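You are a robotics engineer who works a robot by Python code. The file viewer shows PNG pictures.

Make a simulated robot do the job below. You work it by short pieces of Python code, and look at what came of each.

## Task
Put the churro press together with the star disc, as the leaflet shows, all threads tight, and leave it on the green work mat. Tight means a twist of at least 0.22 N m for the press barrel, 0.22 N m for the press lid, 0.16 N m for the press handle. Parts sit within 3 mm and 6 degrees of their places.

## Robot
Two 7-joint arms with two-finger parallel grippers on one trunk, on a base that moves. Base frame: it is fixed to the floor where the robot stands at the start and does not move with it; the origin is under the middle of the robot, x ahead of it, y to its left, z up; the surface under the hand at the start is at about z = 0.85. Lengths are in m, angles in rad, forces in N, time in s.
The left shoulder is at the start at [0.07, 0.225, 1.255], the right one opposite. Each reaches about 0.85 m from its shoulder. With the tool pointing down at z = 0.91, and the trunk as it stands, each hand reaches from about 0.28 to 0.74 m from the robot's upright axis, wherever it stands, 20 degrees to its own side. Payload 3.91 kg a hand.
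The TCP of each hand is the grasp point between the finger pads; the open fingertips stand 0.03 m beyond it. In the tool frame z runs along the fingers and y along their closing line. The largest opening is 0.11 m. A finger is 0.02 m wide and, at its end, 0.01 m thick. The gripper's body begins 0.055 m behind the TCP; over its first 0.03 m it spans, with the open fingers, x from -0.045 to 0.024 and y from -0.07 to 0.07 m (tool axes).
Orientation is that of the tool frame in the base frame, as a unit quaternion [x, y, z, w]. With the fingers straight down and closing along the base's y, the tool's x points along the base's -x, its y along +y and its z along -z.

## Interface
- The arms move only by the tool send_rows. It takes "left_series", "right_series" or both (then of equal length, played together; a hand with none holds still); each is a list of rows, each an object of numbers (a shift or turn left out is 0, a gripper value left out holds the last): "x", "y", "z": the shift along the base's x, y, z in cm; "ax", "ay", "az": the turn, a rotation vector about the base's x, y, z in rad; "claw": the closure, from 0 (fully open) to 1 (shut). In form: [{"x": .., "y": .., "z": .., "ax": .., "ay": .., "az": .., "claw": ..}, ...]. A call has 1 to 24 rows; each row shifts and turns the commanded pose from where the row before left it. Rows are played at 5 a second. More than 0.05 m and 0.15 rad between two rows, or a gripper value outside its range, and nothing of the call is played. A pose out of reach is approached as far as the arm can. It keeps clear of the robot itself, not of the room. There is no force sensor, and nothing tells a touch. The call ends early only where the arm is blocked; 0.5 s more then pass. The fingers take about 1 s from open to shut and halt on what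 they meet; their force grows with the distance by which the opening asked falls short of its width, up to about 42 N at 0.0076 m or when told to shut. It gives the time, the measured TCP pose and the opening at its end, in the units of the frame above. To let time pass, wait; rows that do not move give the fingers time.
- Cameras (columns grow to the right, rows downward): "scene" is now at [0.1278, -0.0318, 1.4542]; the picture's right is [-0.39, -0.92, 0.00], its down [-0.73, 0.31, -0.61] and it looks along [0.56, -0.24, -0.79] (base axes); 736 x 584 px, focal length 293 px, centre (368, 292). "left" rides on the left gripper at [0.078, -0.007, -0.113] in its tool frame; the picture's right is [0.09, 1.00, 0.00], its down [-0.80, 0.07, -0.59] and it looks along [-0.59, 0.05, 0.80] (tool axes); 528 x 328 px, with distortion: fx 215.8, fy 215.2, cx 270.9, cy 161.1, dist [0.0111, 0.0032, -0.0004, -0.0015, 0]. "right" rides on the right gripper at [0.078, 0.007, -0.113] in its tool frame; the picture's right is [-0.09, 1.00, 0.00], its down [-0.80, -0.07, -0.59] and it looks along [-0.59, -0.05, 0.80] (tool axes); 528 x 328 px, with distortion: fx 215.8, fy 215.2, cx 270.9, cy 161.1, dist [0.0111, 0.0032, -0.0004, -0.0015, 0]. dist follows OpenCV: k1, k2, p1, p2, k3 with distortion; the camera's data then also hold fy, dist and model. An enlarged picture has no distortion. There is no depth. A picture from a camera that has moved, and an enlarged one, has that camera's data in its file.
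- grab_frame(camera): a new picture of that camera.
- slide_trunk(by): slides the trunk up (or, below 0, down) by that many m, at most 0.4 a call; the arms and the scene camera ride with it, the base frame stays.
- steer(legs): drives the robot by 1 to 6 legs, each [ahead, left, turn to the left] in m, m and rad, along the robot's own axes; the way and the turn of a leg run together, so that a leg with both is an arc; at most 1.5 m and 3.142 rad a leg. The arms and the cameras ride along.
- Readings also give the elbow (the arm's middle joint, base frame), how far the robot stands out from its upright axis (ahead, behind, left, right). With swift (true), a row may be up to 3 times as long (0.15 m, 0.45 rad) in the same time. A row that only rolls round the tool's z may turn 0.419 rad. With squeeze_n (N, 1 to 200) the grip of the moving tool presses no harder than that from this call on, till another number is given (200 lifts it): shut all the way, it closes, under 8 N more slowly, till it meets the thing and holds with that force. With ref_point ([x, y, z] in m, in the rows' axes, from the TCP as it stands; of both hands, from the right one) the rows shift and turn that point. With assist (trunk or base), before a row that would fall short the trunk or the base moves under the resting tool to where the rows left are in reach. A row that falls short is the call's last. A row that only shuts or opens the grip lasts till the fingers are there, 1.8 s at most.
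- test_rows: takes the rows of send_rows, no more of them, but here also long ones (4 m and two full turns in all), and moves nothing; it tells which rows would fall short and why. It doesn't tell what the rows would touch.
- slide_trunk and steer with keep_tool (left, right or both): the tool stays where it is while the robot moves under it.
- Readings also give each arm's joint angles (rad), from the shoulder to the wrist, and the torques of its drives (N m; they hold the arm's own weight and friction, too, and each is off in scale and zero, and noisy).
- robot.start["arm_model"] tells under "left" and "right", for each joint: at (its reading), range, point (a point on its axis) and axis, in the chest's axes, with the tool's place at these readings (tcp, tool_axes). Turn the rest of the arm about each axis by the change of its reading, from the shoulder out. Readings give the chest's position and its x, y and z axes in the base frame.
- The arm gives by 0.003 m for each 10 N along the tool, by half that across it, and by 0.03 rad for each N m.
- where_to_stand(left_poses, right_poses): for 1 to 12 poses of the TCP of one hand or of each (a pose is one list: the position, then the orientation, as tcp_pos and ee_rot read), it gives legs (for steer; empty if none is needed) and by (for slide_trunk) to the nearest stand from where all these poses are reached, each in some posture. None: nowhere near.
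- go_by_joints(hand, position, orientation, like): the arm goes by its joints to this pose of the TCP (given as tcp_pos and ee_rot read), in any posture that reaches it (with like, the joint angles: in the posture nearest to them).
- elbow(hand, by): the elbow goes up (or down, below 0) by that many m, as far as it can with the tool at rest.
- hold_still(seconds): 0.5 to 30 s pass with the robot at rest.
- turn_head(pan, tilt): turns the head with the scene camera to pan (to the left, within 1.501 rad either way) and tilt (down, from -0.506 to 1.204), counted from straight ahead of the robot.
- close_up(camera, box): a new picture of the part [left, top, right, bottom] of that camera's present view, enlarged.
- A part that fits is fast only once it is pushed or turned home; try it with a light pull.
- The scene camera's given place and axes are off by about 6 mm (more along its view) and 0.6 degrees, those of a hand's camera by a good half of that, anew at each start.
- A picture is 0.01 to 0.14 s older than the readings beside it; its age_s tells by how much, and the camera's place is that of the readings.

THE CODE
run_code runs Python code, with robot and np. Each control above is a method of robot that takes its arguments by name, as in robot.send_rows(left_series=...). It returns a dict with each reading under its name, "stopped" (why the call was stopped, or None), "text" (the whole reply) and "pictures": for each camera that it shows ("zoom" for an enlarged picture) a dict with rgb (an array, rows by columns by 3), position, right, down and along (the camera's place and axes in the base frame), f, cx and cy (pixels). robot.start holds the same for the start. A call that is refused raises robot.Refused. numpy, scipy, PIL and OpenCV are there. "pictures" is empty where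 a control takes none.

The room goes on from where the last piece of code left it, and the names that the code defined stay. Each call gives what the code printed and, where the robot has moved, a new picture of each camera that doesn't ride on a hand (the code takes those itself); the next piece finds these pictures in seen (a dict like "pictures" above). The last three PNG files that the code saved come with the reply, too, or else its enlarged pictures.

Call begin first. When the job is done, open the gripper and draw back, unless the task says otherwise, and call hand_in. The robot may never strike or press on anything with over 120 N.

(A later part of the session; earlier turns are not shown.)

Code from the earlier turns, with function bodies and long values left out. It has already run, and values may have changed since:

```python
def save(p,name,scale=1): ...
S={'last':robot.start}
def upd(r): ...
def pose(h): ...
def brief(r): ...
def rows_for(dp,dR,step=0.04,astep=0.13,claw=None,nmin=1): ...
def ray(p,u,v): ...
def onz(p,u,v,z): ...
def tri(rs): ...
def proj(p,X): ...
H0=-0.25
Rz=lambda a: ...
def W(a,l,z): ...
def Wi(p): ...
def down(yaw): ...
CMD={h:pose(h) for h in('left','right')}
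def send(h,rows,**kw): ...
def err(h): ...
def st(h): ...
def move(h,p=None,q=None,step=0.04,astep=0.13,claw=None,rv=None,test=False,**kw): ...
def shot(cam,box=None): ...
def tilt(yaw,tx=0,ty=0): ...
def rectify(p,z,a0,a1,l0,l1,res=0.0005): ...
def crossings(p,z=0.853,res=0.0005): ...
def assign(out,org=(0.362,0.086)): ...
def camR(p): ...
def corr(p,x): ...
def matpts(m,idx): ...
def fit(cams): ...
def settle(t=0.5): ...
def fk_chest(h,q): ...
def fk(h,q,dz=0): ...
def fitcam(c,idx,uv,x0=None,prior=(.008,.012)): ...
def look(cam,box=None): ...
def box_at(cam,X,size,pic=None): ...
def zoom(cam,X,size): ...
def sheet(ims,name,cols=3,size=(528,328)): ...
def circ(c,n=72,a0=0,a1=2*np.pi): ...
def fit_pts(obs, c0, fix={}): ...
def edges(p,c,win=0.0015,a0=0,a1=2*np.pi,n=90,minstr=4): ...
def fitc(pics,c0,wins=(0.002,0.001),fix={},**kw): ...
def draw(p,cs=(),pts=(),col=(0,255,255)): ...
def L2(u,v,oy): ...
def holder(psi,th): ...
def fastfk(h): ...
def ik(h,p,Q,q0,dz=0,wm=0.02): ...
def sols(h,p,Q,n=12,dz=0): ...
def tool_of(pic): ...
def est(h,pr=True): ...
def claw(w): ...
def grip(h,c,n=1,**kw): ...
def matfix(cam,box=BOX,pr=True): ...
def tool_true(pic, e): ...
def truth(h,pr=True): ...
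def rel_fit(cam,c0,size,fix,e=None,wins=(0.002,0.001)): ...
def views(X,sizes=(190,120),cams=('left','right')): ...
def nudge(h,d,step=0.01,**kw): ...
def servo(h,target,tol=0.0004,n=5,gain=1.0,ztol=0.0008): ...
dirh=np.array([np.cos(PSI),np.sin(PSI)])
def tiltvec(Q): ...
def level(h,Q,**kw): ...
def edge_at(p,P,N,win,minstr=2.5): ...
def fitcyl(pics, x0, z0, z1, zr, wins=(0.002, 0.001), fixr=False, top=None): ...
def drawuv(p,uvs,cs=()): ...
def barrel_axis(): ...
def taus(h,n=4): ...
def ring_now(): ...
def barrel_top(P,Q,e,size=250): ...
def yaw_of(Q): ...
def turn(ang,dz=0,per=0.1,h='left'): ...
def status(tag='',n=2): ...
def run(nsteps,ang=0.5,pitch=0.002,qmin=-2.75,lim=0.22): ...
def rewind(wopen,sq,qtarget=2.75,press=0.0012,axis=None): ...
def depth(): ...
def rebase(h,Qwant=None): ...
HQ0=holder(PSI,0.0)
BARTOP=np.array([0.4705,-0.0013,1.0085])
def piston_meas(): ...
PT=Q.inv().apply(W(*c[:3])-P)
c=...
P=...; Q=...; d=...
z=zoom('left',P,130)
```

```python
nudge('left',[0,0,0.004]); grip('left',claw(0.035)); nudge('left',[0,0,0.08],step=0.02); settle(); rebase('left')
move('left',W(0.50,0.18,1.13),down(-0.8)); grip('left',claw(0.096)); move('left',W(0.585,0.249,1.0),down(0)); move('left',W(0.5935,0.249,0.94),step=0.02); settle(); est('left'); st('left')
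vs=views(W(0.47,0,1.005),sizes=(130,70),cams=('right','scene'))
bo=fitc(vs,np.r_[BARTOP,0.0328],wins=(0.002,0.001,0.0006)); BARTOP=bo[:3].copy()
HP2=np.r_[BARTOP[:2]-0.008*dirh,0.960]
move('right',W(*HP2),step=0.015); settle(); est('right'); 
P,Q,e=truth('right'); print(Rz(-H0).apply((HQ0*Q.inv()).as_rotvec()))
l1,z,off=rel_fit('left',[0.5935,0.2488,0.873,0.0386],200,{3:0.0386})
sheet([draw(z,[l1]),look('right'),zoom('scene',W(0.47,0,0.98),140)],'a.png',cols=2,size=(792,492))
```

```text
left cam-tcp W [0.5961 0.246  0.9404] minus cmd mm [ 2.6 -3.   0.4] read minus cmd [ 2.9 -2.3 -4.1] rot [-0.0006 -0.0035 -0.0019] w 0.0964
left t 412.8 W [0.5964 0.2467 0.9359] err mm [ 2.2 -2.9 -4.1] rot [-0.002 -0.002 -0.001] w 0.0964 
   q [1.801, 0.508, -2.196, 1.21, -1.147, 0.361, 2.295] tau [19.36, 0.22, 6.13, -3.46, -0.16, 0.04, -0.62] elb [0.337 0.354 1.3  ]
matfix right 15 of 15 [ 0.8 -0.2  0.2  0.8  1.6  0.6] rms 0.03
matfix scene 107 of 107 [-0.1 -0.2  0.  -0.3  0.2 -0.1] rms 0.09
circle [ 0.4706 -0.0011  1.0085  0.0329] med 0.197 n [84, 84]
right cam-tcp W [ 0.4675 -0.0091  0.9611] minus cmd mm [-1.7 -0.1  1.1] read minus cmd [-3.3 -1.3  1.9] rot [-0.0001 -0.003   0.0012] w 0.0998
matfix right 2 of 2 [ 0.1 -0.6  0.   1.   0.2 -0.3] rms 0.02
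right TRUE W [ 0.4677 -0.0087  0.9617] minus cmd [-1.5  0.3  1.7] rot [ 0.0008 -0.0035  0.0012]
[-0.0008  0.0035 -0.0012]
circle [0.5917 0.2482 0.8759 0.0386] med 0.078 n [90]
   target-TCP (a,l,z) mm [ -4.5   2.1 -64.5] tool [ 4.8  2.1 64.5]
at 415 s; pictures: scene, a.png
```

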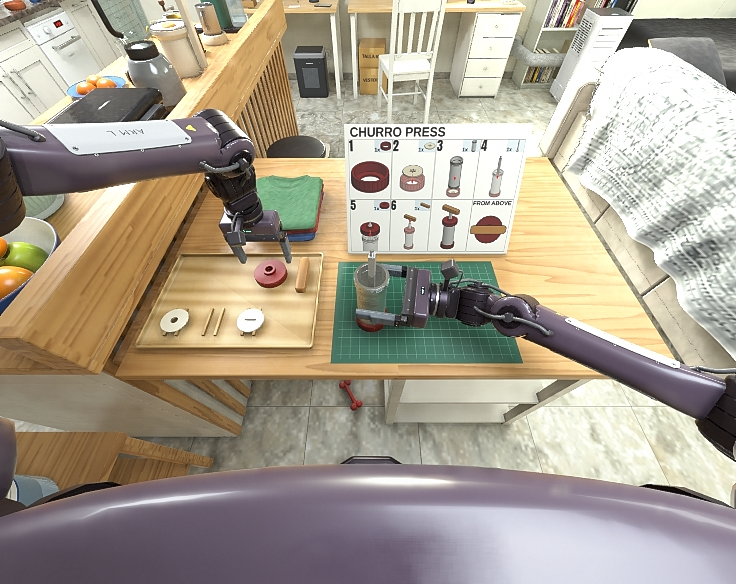

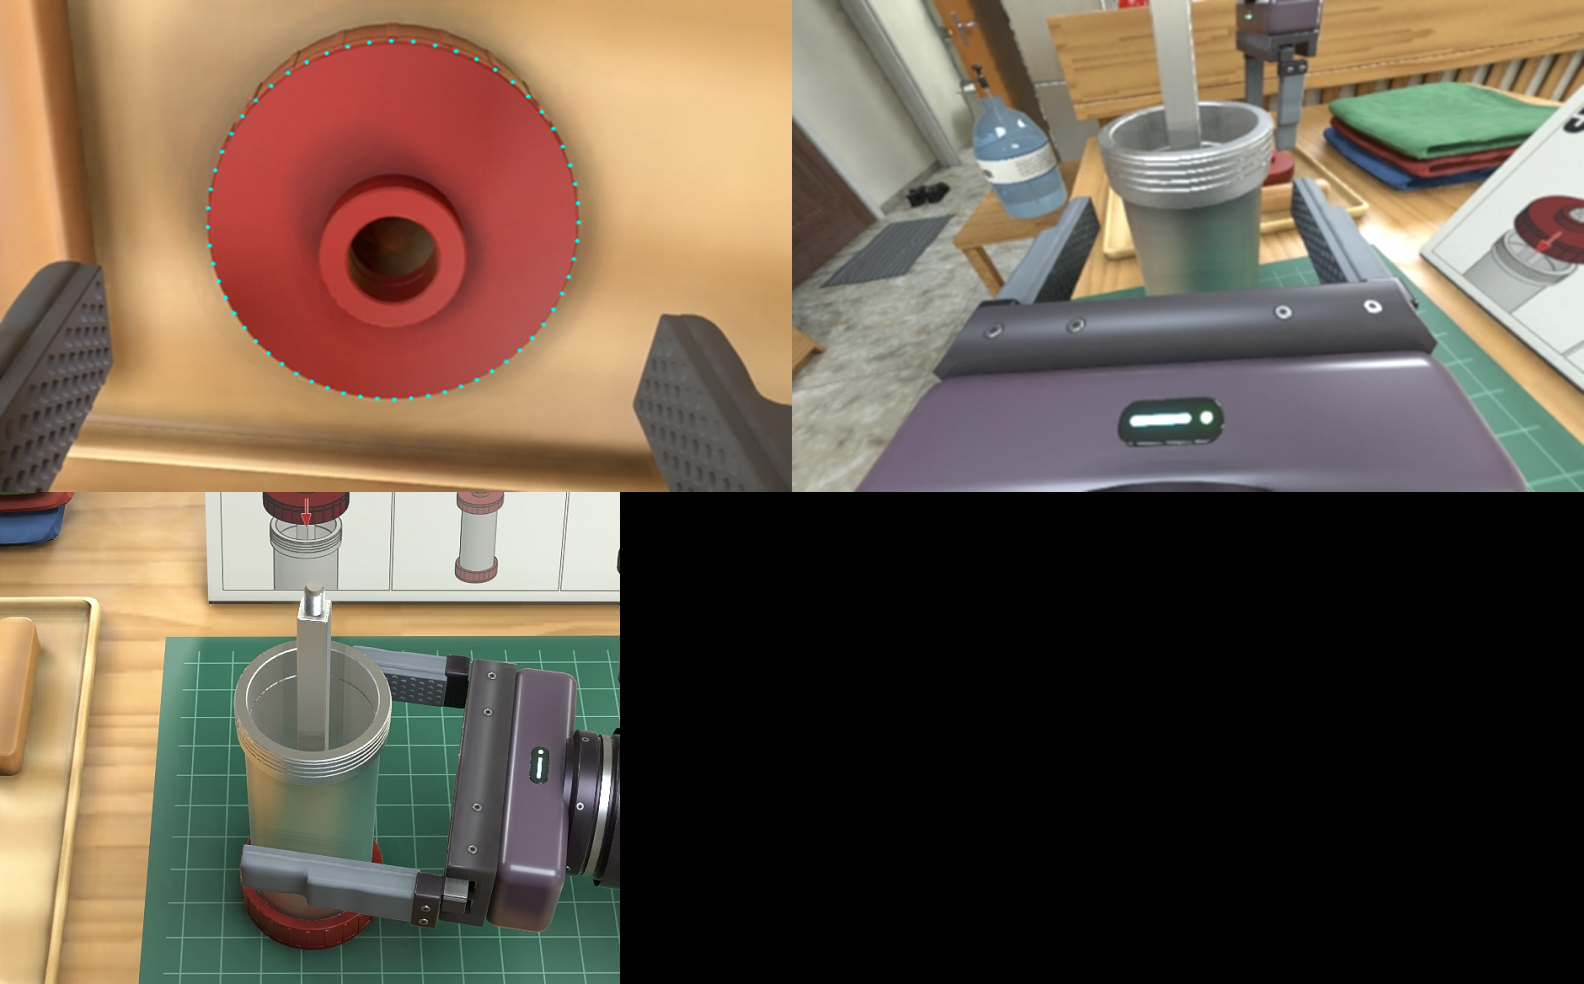

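```python
c,z,off=rel_fit('right',np.r_[BARTOP,0.0329],220,{3:0.0329})
side=np.array([dirh[1],-dirh[0]]); ds=off[:2]@side; print('side off',ds)
move('right',CMD['right'][0]+Rz(H0).apply(np.r_[side*ds,0]),rv=Rz(H0).apply([0,0.003,0])); settle()
c,z,off=rel_fit('right',c,220,{3:0.0329}); print('side off',off[:2]@side)
grip('right',1.0,squeeze_n=35); settle(); st('right')
c,z,off=rel_fit('right',c,220,{3:0.0329})
nudge('left',[-0.003,0.002,-0.03],step=0.012); settle(); P,Q=est('left')
l1,z2,off=rel_fit('left',[0.5935,0.2488,0.873,0.039],230,{2:0.8735})
move('left',CMD['left'][0]+Rz(H0).apply([off[0],off[1]-0.0003,0.8905-P[2]]),rv=tiltvec(Q)*0.8,step=0.01); settle(); P,Q=est('left'); print(Rz(-H0).apply(tiltvec(Q)))
l1,z2,off=rel_fit('left',l1,250,{2:0.8735})
sheet([draw(z,[c]),draw(z2,[l1]),zoom('scene',W(0.59,0.25,0.89),90)],'a.png',cols=2,size=(792,492))
```

```text
circle [ 0.4708 -0.002   1.0082  0.0329] med 0.275 n [84]
   target-TCP (a,l,z) mm [ 3.3  7.1 47. ] tool [47.   2.2  7.6]
side off 0.0020394621107396936
circle [ 0.471  -0.0018  1.0076  0.0329] med 0.228 n [83]
   target-TCP (a,l,z) mm [ 0.4  8.9 47.4] tool [47.4 -0.8  8.8]
side off -0.0011357589135727862
right t 417.9 W [ 0.4684 -0.0115  0.9629] err mm [-3.3 -1.4  2.9] rot [-0.002 -0.004  0.   ] w 0.0586 
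   q [0.602, 0.852, -1.161, 1.71, -0.199, 0.613, -2.374] tau [10.91, 4.28, 7.22, 4.09, 0.95, 0.36, -0.09] elb [ 0.192 -0.441  1.08 ]
circle [ 0.4718 -0.0022  1.0075  0.0329] med 0.436 n [77]
   target-TCP (a,l,z) mm [ 2.2  8.4 45.9] tool [45.9  0.8  8.6]
left cam-tcp W [0.592  0.2505 0.9083] minus cmd mm [ 1.5 -0.5 -1.7] read minus cmd [ 0.1 -1.4 -3.7] rot [-0.0016 -0.0037 -0.0015] w 0.0964
circle [0.5931 0.2493 0.8735 0.0386] med 0.096 n [90]
   target-TCP (a,l,z) mm [  1.1  -1.2 -34.8] tool [-1.  -1.1 34.8]
left cam-tcp W [0.5911 0.2485 0.8922] minus cmd mm [-0.5 -1.   0. ] read minus cmd [ 1.6 -1.2 -2.6] rot [-0.0023 -0.0059 -0.0014] w 0.0964
[0.001  0.0029 0.    ]
circle [0.5904 0.2485 0.8735 0.039 ] med 0.086 n [90]
   target-TCP (a,l,z) mm [ -0.7  -0.  -18.7] tool [ 0.8 -0.  18.7]
at 421 s; pictures: scene, a.png
```

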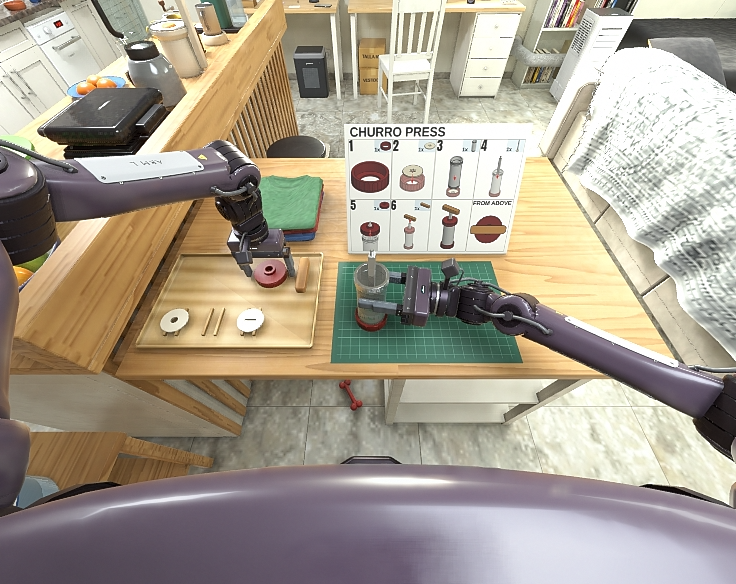

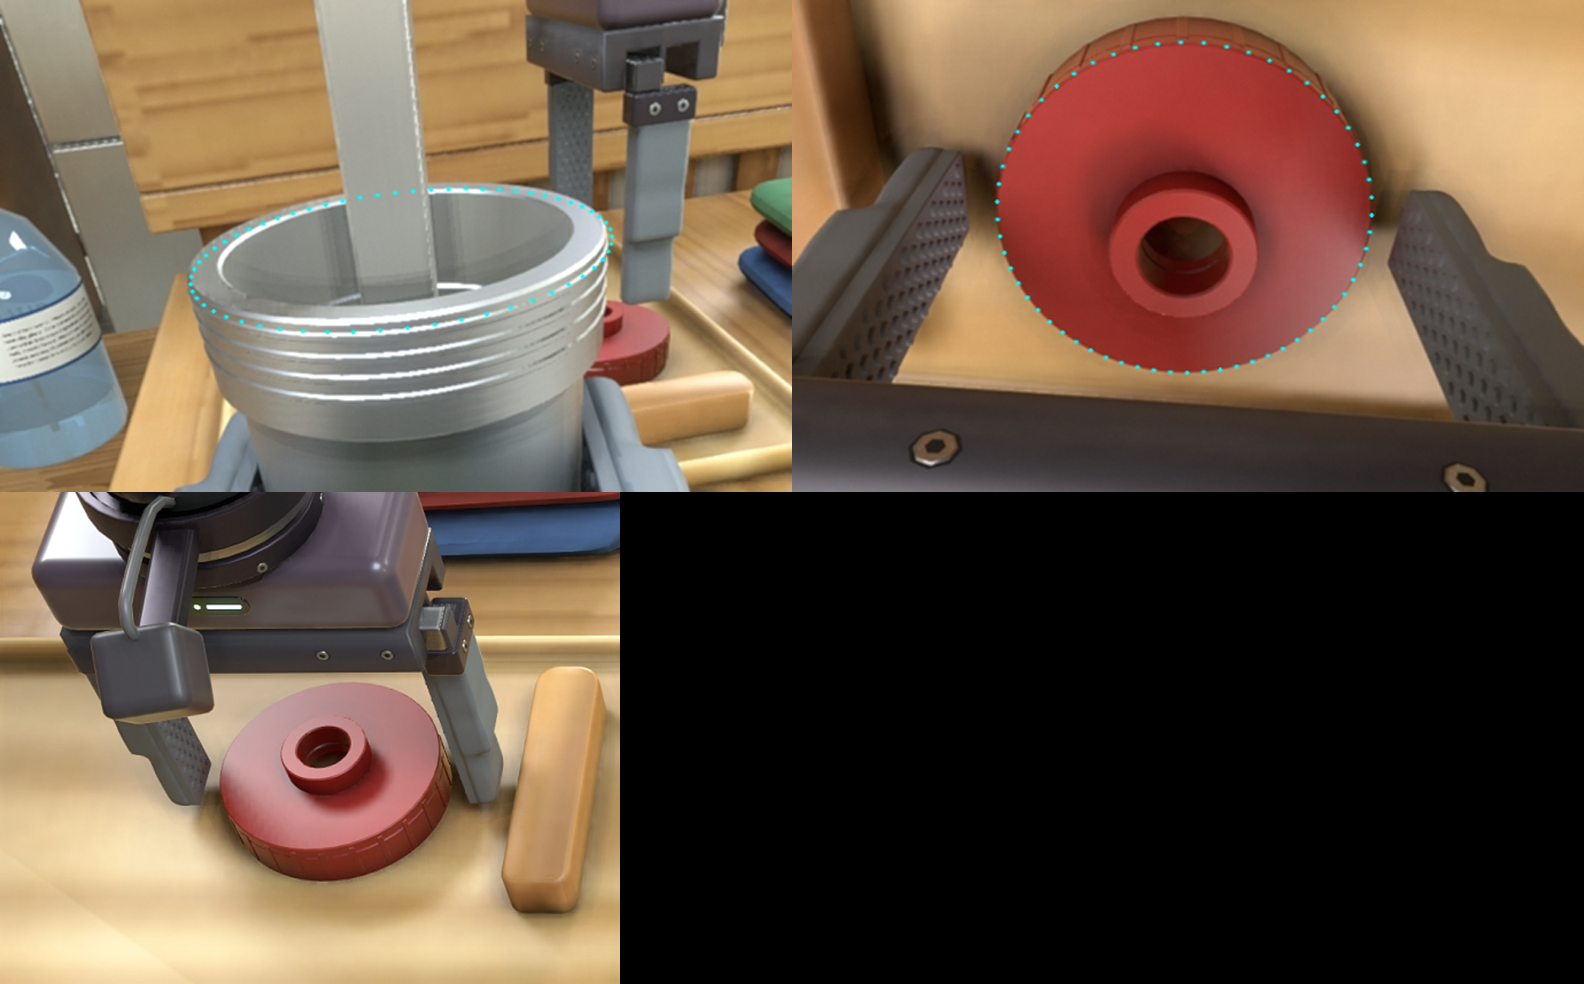

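```python
nudge('left',[-0.0006,0,-0.0015]); grip('left',1.0,squeeze_n=20); settle(); est('left')
nudge('left',[0,0,0.04],step=0.012); settle(); P,Q=est('left')
l1,z2,off=rel_fit('left',np.r_[Wi(P)+[0,0,-0.017],0.0387],250,{3:0.0387}); LT=Q.inv().apply(W(*l1[:3])-P)
l2,z2,off=rel_fit('left',np.r_[l1[:2],l1[2]+0.009,0.0094],150,{2:l1[2]+0.009},wins=(0.001,0.0006))
move('left',W(0.55,0.22,1.05),step=0.03); move('left',W(0.49,0.12,1.14),down(-0.15),step=0.03); move('left',W(0.471,-0.002,1.14),step=0.025); settle(); est('left'); st('left'); P,Q,e=truth('left')
ims=[look('left'),look('right'),zoom('scene',W(0.47,0,1.06),110)]
sheet(ims+[draw(z2,[l2])],'a.png',cols=2,size=(792,492))
```

```text
left cam-tcp W [0.5928 0.2481 0.8905] minus cmd mm [ 1.8 -1.4 -0.2] read minus cmd [ 1.8 -2.3 -1.4] rot [-0.0044 -0.0007 -0.0005] w 0.0763
left cam-tcp W [0.5933 0.2484 0.9308] minus cmd mm [ 2.3 -1.1  0. ] read minus cmd [ 0.8 -2.4 -2.6] rot [-0.0035 -0.0026 -0.0011] w 0.0763
circle [0.5919 0.2486 0.9145 0.0387] med 0.102 n [90]
   target-TCP (a,l,z) mm [ -1.4   0.2 -16.2] tool [ 1.4  0.2 16.2]
circle [0.5924 0.2487 0.9235 0.0096] med 0.065 n [90]
   target-TCP (a,l,z) mm [-0.9  0.2 -7.2] tool [0.9 0.2 7.2]
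left cam-tcp W [ 0.4708 -0.005   1.1396] minus cmd mm [-0.2 -3.  -0.4] read minus cmd [ 0.4 -2.5 -2.3] rot [-0.0051 -0.0026 -0.0009] w 0.0763
left t 430.7 W [ 0.4714 -0.0045  1.1377] err mm [-0.3 -2.5 -2.3] rot [-0.009 -0.002  0.001] w 0.0763 
   q [2.262, 0.141, -1.963, 1.566, -1.288, 0.681, 2.815] tau [15.49, 4.93, 5.56, -5.47, -0.16, -0.05, -0.54] elb [0.307 0.247 1.433]
matfix left 46 of 46 [ 0.1  1.4  0.5 -0.4  1.6 -1.5] rms 0.07
left TRUE W [ 0.4722 -0.0048  1.1401] minus cmd [ 1.2 -2.8  0.1] rot [-0.0048 -0.0031  0.0013]
at 431 s; pictures: scene, a.png
```

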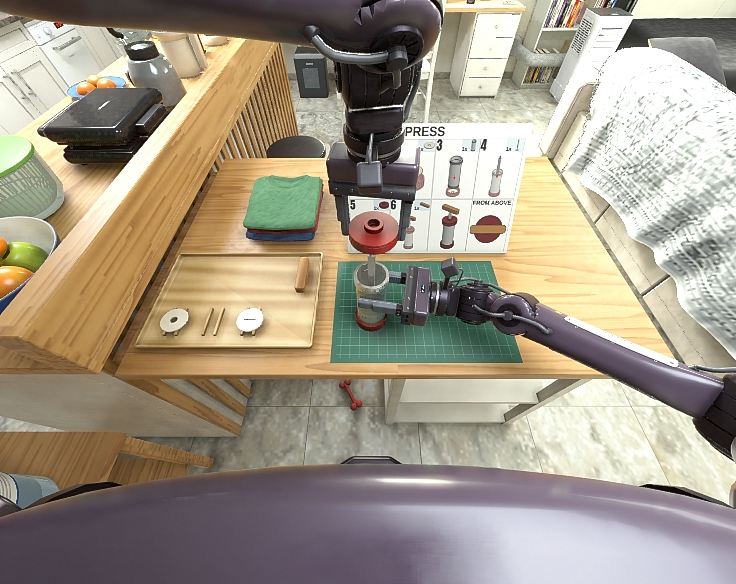

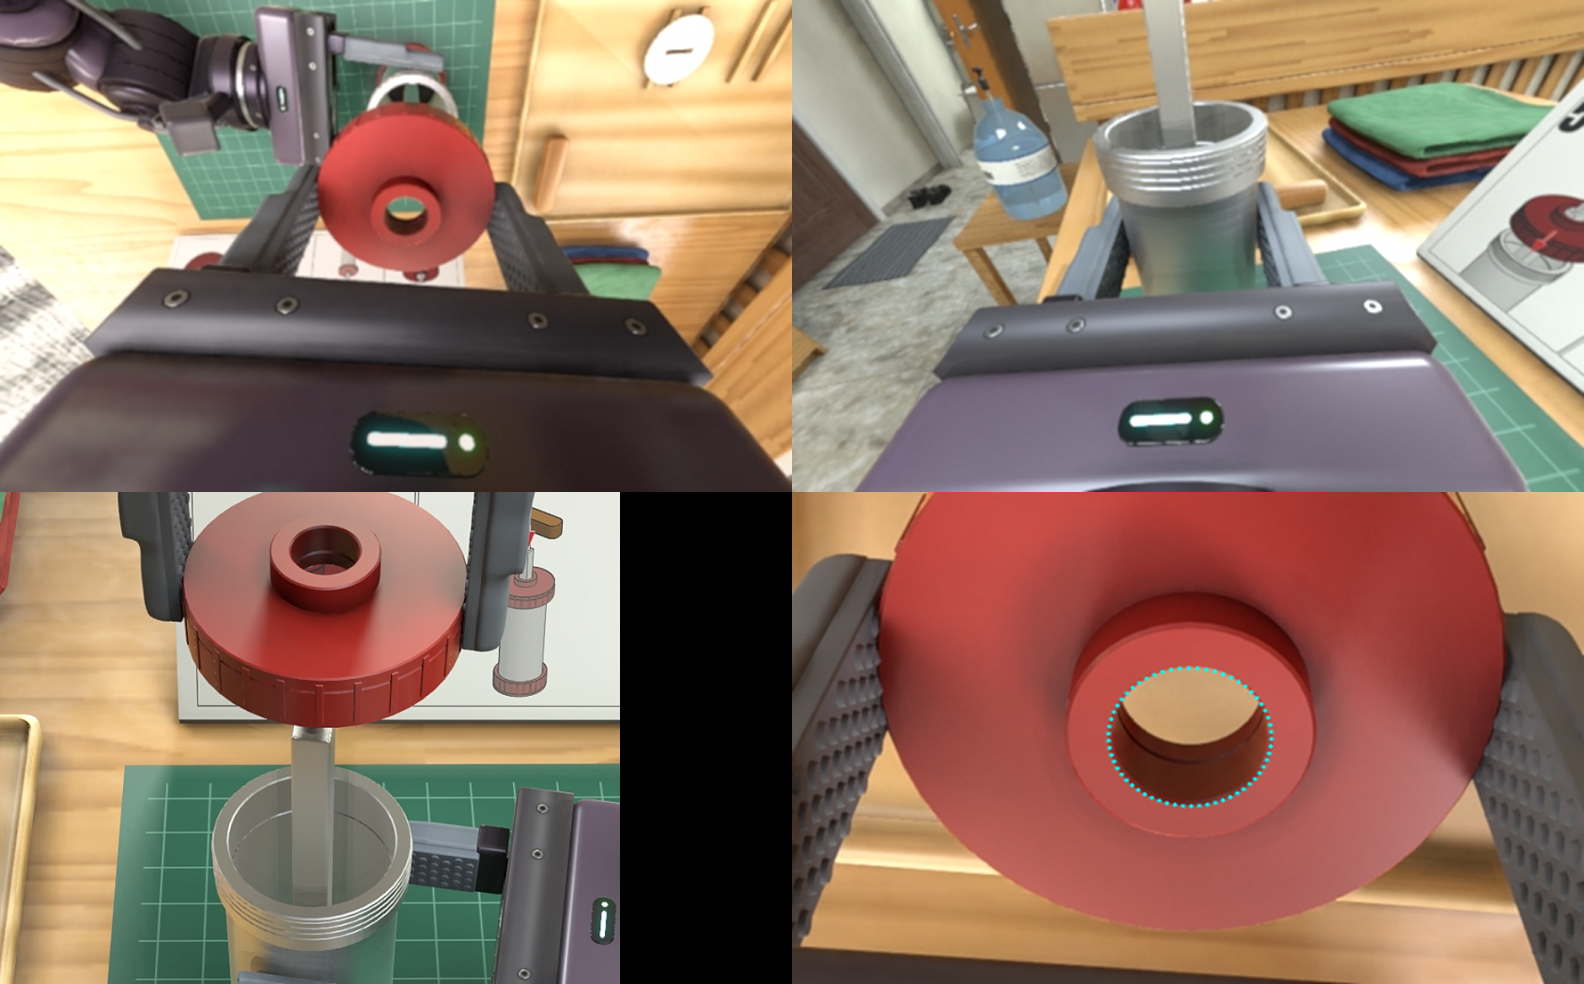

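```python
nudge('left',[0.07,0,0],step=0.02); settle()
el=matfix('left'); es=matfix('scene',[320,245,535,375]); er=matfix('right',[300,120,528,262])
vb=[corr(zoom('left',W(0.471,-0.002,1.03),130),el),corr(zoom('scene',W(0.471,-0.002,1.04),80),es),corr(zoom('right',W(0.471,-0.002,1.015),200),er)]
bo=fitc(vb[:2],[0.4712,-0.002,1.0085,0.0329],wins=(0.002,0.001,0.0006))
bi=fitc(vb[:2],bo-[0,0,0,0.005],wins=(0.001,0.0006))
vt=[corr(zoom('left',W(0.471,-0.002,1.07),88),el),corr(zoom('scene',W(0.471,-0.002,1.07),50),es)]
sheet([draw(v,[bo,bi]) for v in vb]+[draw(v,[],[W(bo[0],bo[1],1.0625),W(bo[0],bo[1],1.0765)]) for v in vt],'a.png',cols=2,size=(792,492))
```

```text
matfix left 76 of 76 [-0.3  0.6  0.3 -0.9  1.1 -0.4] rms 0.05
matfix scene 105 of 106 [-0.1  0.2 -0.   0.5  0.2 -0.2] rms 0.08
matfix right 3 of 3 [-0.1 -0.1 -0.1  2.   1.   1.3] rms 0.06
circle [ 0.4717 -0.0012  1.0088  0.0324] med 0.111 n [45, 84]
circle [ 0.4717 -0.0012  1.0087  0.0279] med 0.156 n [45, 83]
at 433 s; pictures: scene, a.png
```

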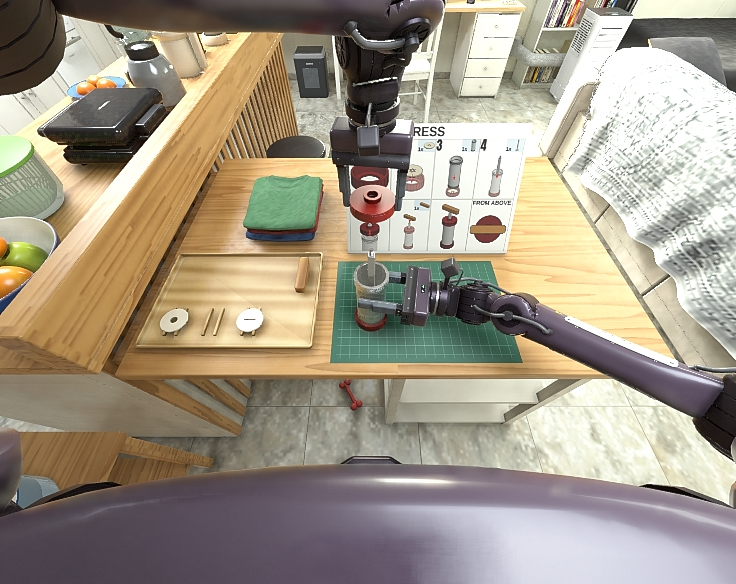

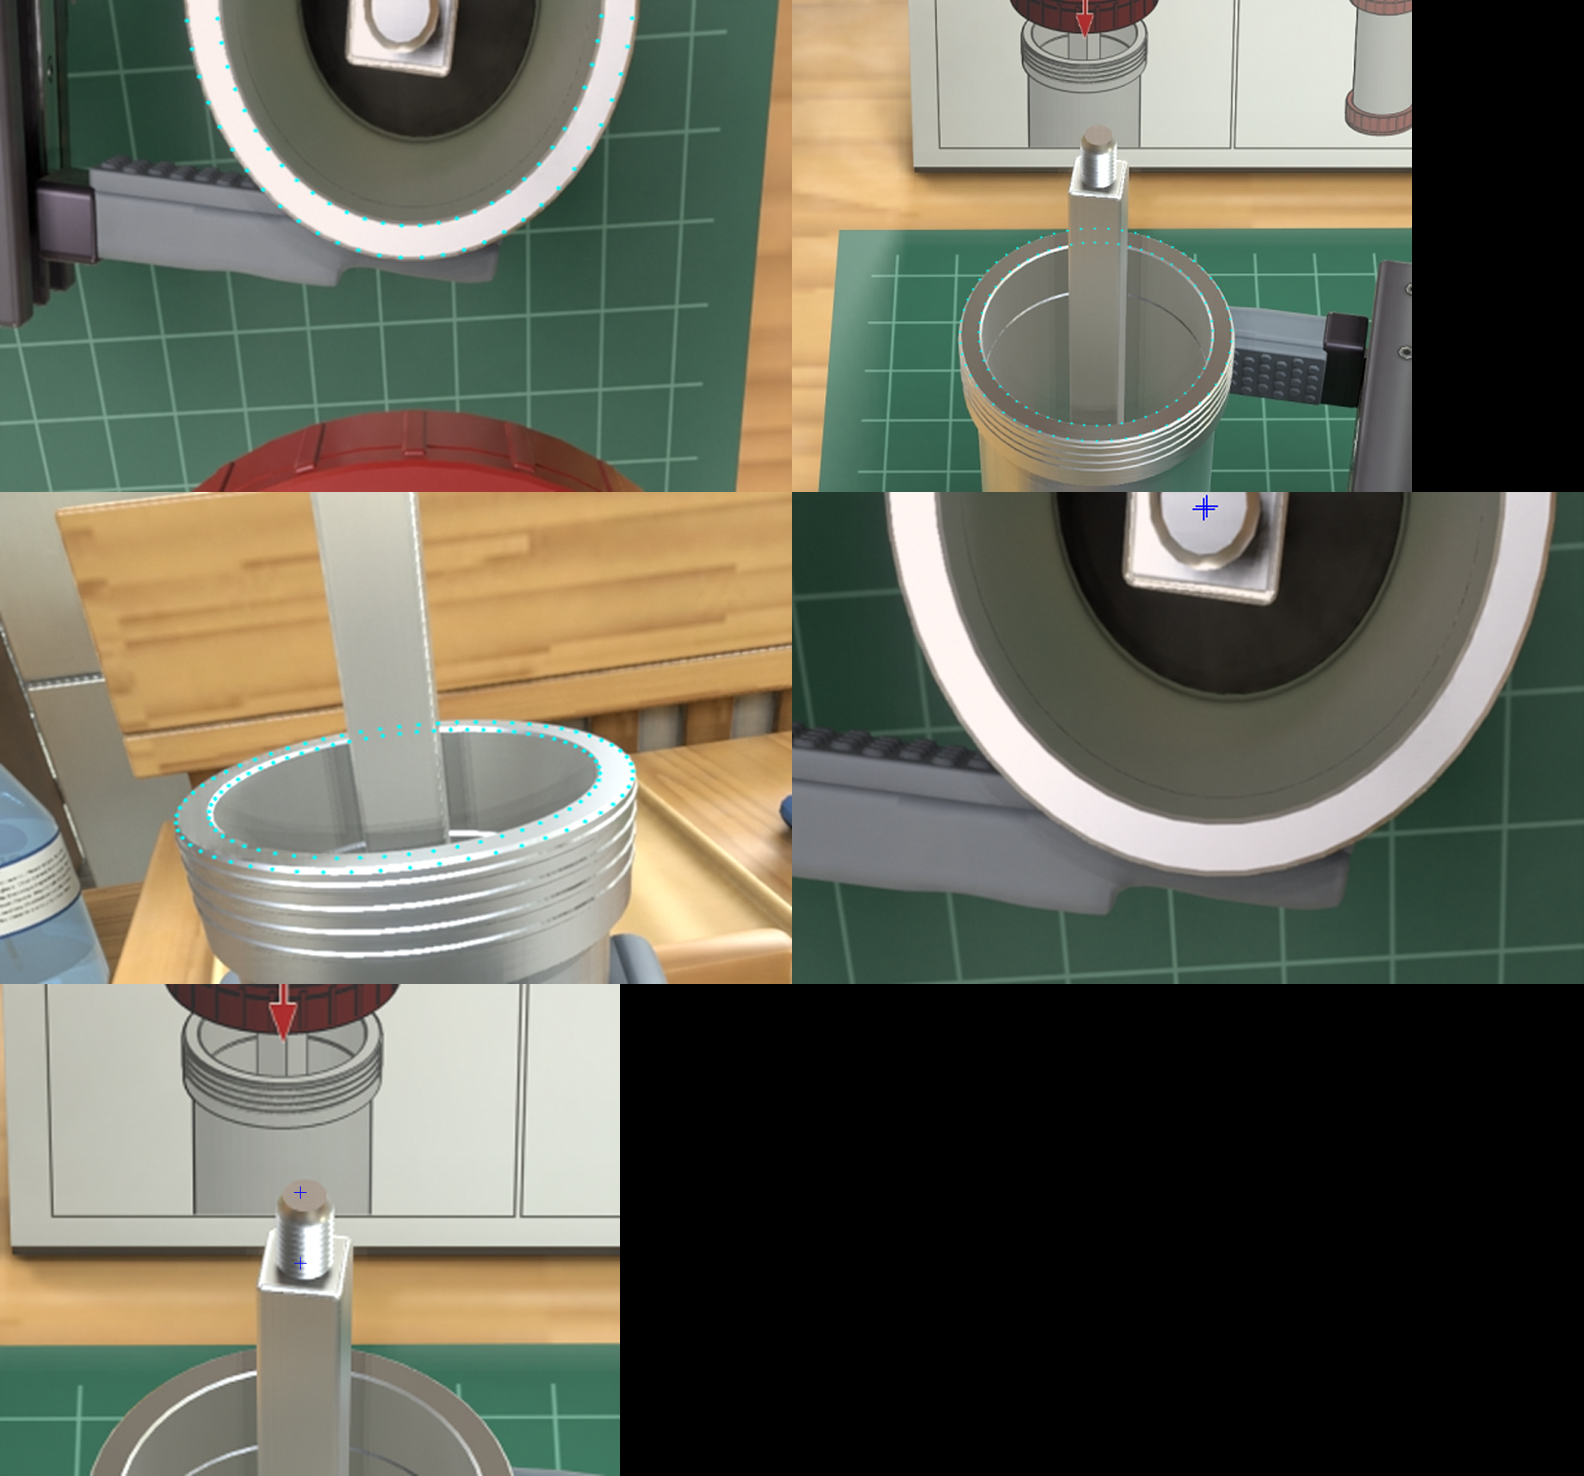

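```python
BARTOP=np.array([0.4717,-0.0013,1.0087]); LT=np.array([0.0010,0.0002,0.0165])
nudge('left',[-0.07,0.002,0],step=0.02); settle(); P,Q,e=truth('left'); level('left',Q)
def lid_to(zt,gain=0.8,step=0.005):
    P,Q,e=truth('left',False); g=Wi(P+Q.apply(LT)); d=BARTOP[:2]-g[:2]
    nudge('left',[gain*d[0],gain*d[1],zt-P[2]],step=step); settle(); P,Q,e=truth('left',False); g=Wi(P+Q.apply(LT))
    print(zt,'TCP',Wi(P),'lid off',(1000*(g[:2]-BARTOP[:2])).round(1),'tilt',Rz(-H0).apply(tiltvec(Q))[:2],S['last']['left_joint torques']); return P,Q,e
for zt in (1.12,1.105,1.095,1.088): P,Q,e=lid_to(zt)
es=matfix('scene',[320,245,535,375])
v1=corr(zoom('left',P-[0,0,0.01],150),e); v2=corr(zoom('scene',W(0.471,-0.002,1.05),80),es)
bo=fitc([v2],np.r_[BARTOP,0.0326],fix={2:1.0087},wins=(0.001,0.0006),a0=np.pi*0.6,a1=np.pi*1.4)
hc=np.r_[Wi(P+Q.apply(LT-[0,0,0.009])),0.0095]
sheet([draw(v1,[hc],[W(BARTOP[0],BARTOP[1],1.076)]),draw(v2,[hc,bo],[W(BARTOP[0],BARTOP[1],1.076)])],'a.png',cols=2,size=(792,584))
```

```text
matfix left 46 of 46 [-0.4  1.8 -0.1  0.5  0.4  0.2] rms 0.07
left TRUE W [ 0.4722 -0.0014  1.1401] minus cmd [ 1.2 -1.4  0.1] rot [-0.0053 -0.0032  0.0013]
  level by [0.0053 0.0032 0.    ]
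1.12 TCP [ 0.4727 -0.0018  1.1195] lid off [ 0.1 -0.1] tilt [-0.0044  0.002 ] [15.5, 4.31, 5.81, -4.97, -0.11, -0.13, -0.53]
1.105 TCP [ 0.4723 -0.0027  1.1051] lid off [-0.3 -1. ] tilt [-0.0047  0.0017] [16.45, 4.61, 5.74, -5.42, -0.17, 0.03, -0.58]
1.095 TCP [ 0.4718 -0.0018  1.0948] lid off [-0.9 -0.1] tilt [-0.005   0.0025] [15.74, 4.34, 6.23, -5.37, -0.1, -0.04, -0.57]
1.088 TCP [ 0.4741 -0.0006  1.0875] lid off [1.5 1.1] tilt [-0.0045  0.0026] [16.52, 4.34, 6.29, -4.94, -0.15, -0.04, -0.58]
matfix scene 103 of 104 [-0.2  0.2  0.1  0.3  0.4 -0.5] rms 0.08
circle [ 0.4716 -0.0014  1.0087  0.0322] med 0.029 n [90]
at 441 s; pictures: scene, a.png
```

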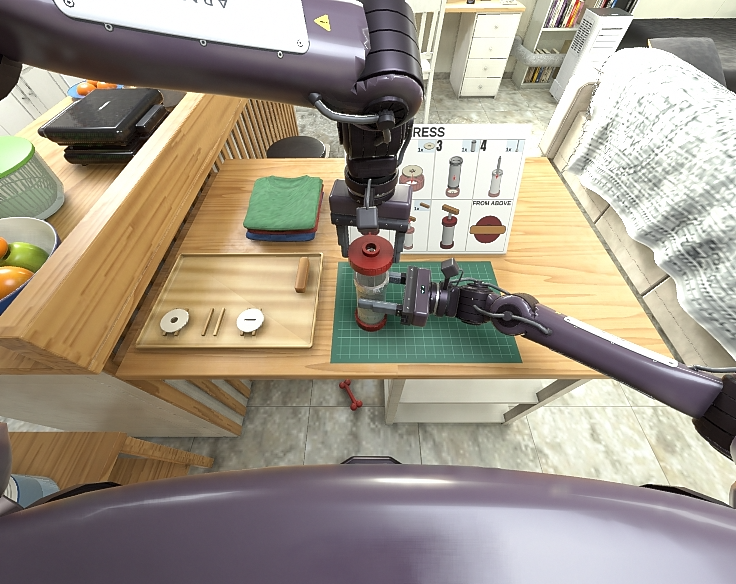

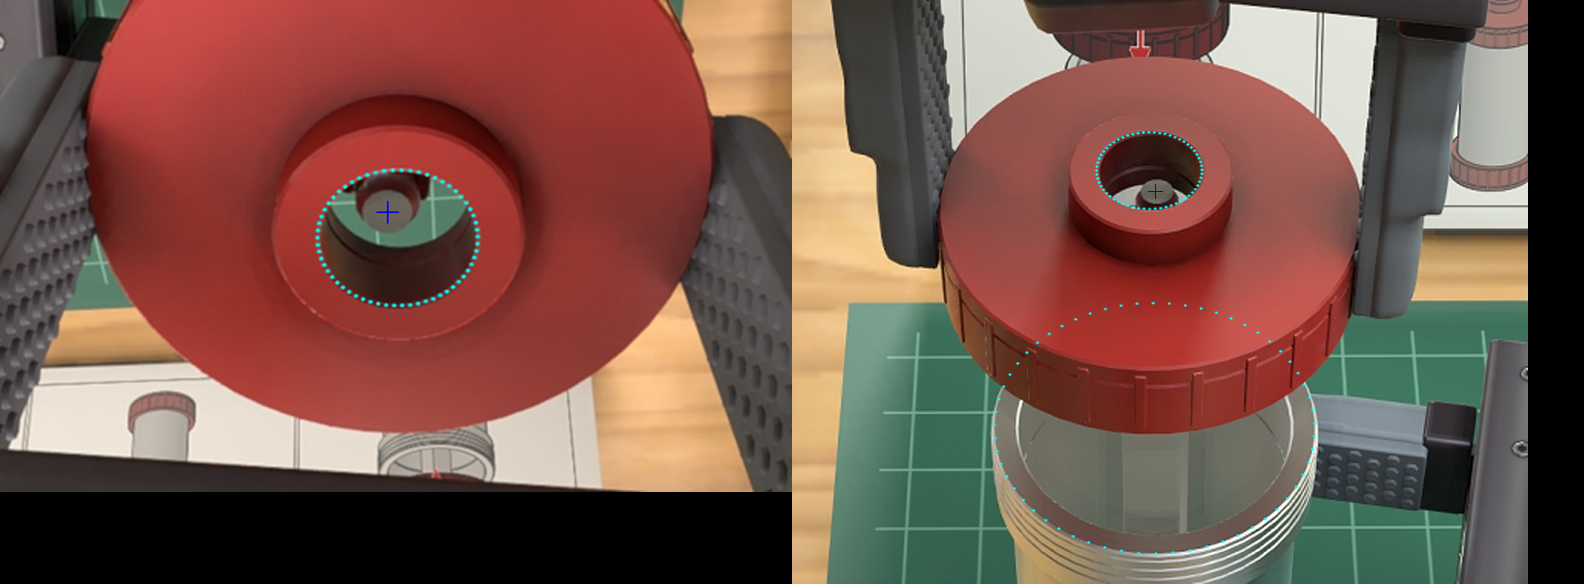

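```python
for i in range(3):
    P,Q,e=lid_to(1.086,gain=0.45); g=Wi(P+Q.apply(LT))
    if np.linalg.norm(g[:2]-BARTOP[:2])<0.0007: break
for zt in (1.080,1.07,1.055,1.047):
    P,Q,e=lid_to(zt,gain=0.3,step=0.004)
    if P[2]-zt>0.0015: print('resists'); break
es=matfix('scene',[320,245,535,375])
v1=corr(zoom('left',P-[0,0,0.01],250),e); v2=corr(zoom('scene',W(0.471,-0.002,1.02),80),es)
lc=fitc([v1,v2],np.r_[Wi(P+Q.apply(LT)),0.0387],wins=(0.001,0.0006)); print(1000*Q.inv().apply(W(*lc[:3])-P))
sheet([draw(v1,[lc]),draw(v2,[lc,np.r_[BARTOP[:2],0.9885,0.0327]]),zoom('right',W(0.471,-0.002,1.015),220)],'a.png',cols=2,size=(792,584))
```

```text
1.086 TCP [ 0.4734 -0.0018  1.0859] lid off [ 0.8 -0. ] tilt [-0.0044  0.002 ] [15.94, 4.45, 5.71, -4.68, -0.21, -0.09, -0.59]
1.086 TCP [ 0.473  -0.0013  1.0863] lid off [0.4 0.4] tilt [-0.0049  0.0019] [15.92, 3.98, 5.83, -4.87, -0.18, -0.07, -0.56]
1.08 TCP [ 0.4722 -0.0012  1.0806] lid off [-0.4  0.5] tilt [-0.0045  0.0019] [16.27, 4.13, 5.99, -5.17, -0.17, -0.11, -0.55]
1.07 TCP [ 0.4723 -0.0004  1.0697] lid off [-0.3  1.4] tilt [-0.0048  0.0029] [16.68, 4.37, 5.92, -5.13, -0.2, -0.12, -0.6]
1.055 TCP [ 0.4727 -0.0019  1.0552] lid off [ 0.1 -0.2] tilt [-0.0041  0.0028] [16.33, 4.74, 5.94, -4.68, -0.17, -0.09, -0.55]
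1.047 TCP [ 0.472  -0.0012  1.0466] lid off [-0.6  0.5] tilt [-0.0049  0.0034] [16.53, 3.76, 6.36, -4.71, -0.1, -0.04, -0.58]
matfix scene 101 of 103 [-0.1  0.2 -0.   0.4  0.1 -0.2] rms 0.08
circle [ 0.4712 -0.0008  1.0295  0.0389] med 0.178 n [88, 86]
[ 0.9122  0.2154 17.0583]
at 449 s; pictures: scene, a.png
```

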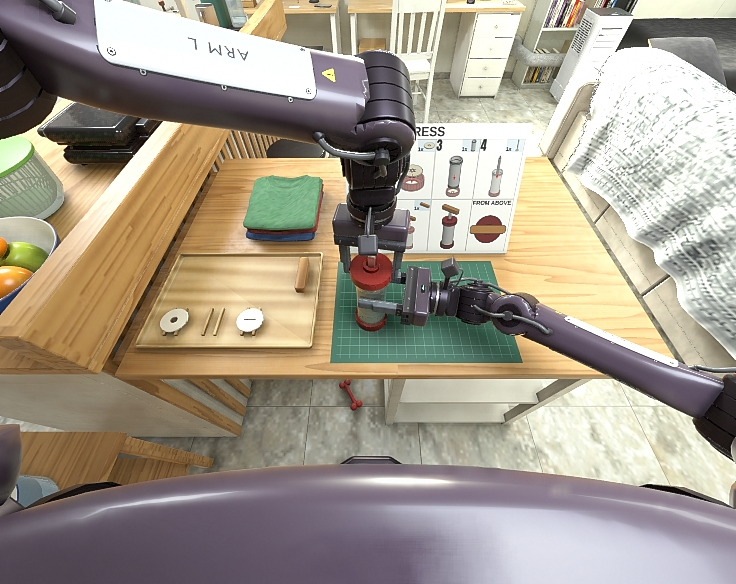

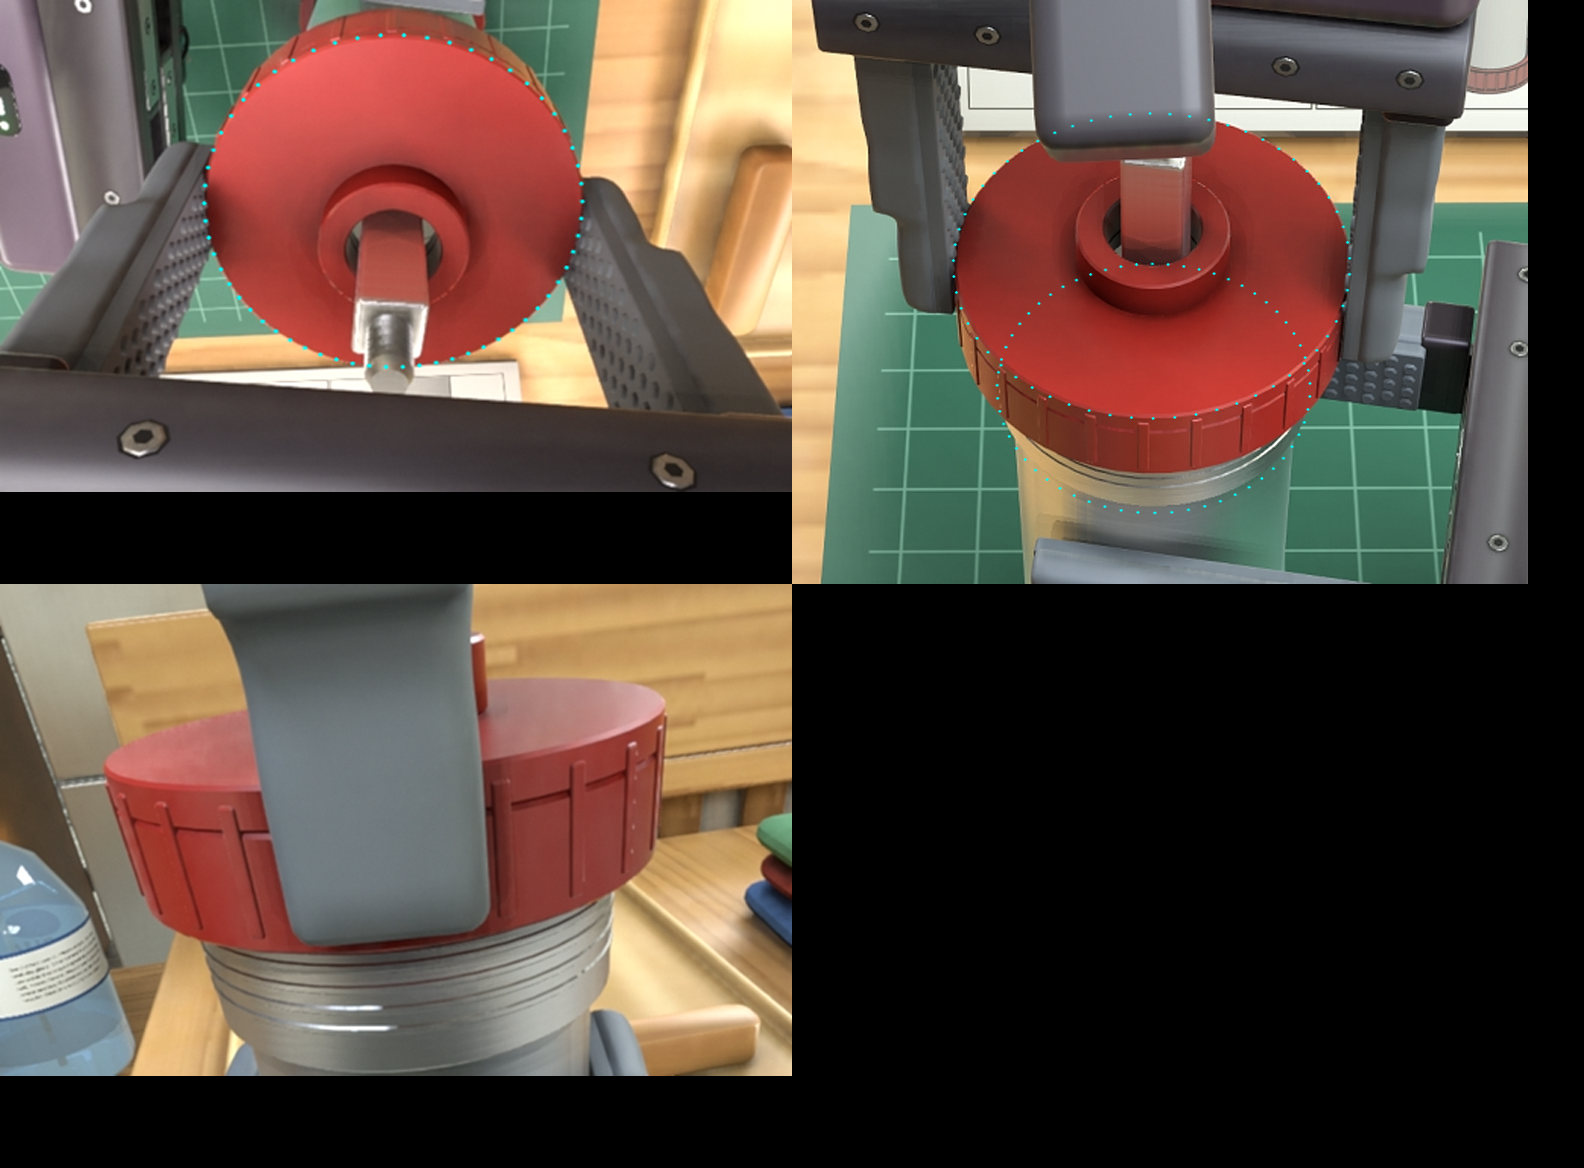

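```python
LT=np.array([0.0009,0.0002,0.0170])
move('left',CMD['left'][0]+Rz(H0).apply([0.0002,-0.0002,-0.001]),rv=Rz(H0).apply([-0.0025,0.002,0])); settle()
for zt in np.arange(1.044,1.028,-0.002):
    P,Q,e=lid_to(round(zt,4),gain=0.3,step=0.002)
    if P[2]-zt>0.0012: print('resists'); break
es=matfix('scene',[320,245,535,375])
v1=corr(zoom('left',P-[0,0,0.01],250),e); v2=corr(zoom('scene',W(0.471,-0.002,1.02),80),es)
lc=fitc([v1,v2],np.r_[Wi(P+Q.apply(LT)),0.0388],wins=(0.001,0.0006)); print(1000*Q.inv().apply(W(*lc[:3])-P))
sheet([draw(v2,[lc]),zoom('right',W(0.471,-0.002,1.015),220)],'a.png',cols=2,size=(792,584))
```

```text
1.044 TCP [ 0.4724 -0.0022  1.0441] lid off [-0.1 -0.5] tilt [-0.0045  0.0022] [15.68, 3.93, 6.3, -4.54, -0.15, -0.08, -0.54]
1.042 TCP [ 0.4718 -0.0018  1.0418] lid off [-0.7 -0.1] tilt [-0.0045  0.0029] [15.98, 3.48, 6.25, -4.7, -0.12, -0.11, -0.53]
1.04 TCP [ 0.4719 -0.0018  1.041 ] lid off [-0.6 -0.1] tilt [-0.0046  0.0031] [16.38, 3.64, 6.17, -4.64, -0.15, -0.05, -0.5]
1.038 TCP [ 0.4725 -0.0013  1.04  ] lid off [-0.1  0.3] tilt [-0.0014 -0.0004] [14.95, 3.7, 5.55, -4.15, 0.04, -0.22, -0.57]
resists
matfix scene 100 of 100 [-0.3  0.2  0.1  0.3  0.4 -0.5] rms 0.08
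circle [ 0.4718 -0.001   1.0224  0.0389] med 0.142 n [89, 80]
[ 0.7446  0.1972 17.5409]
at 454 s; pictures: scene, a.png
```

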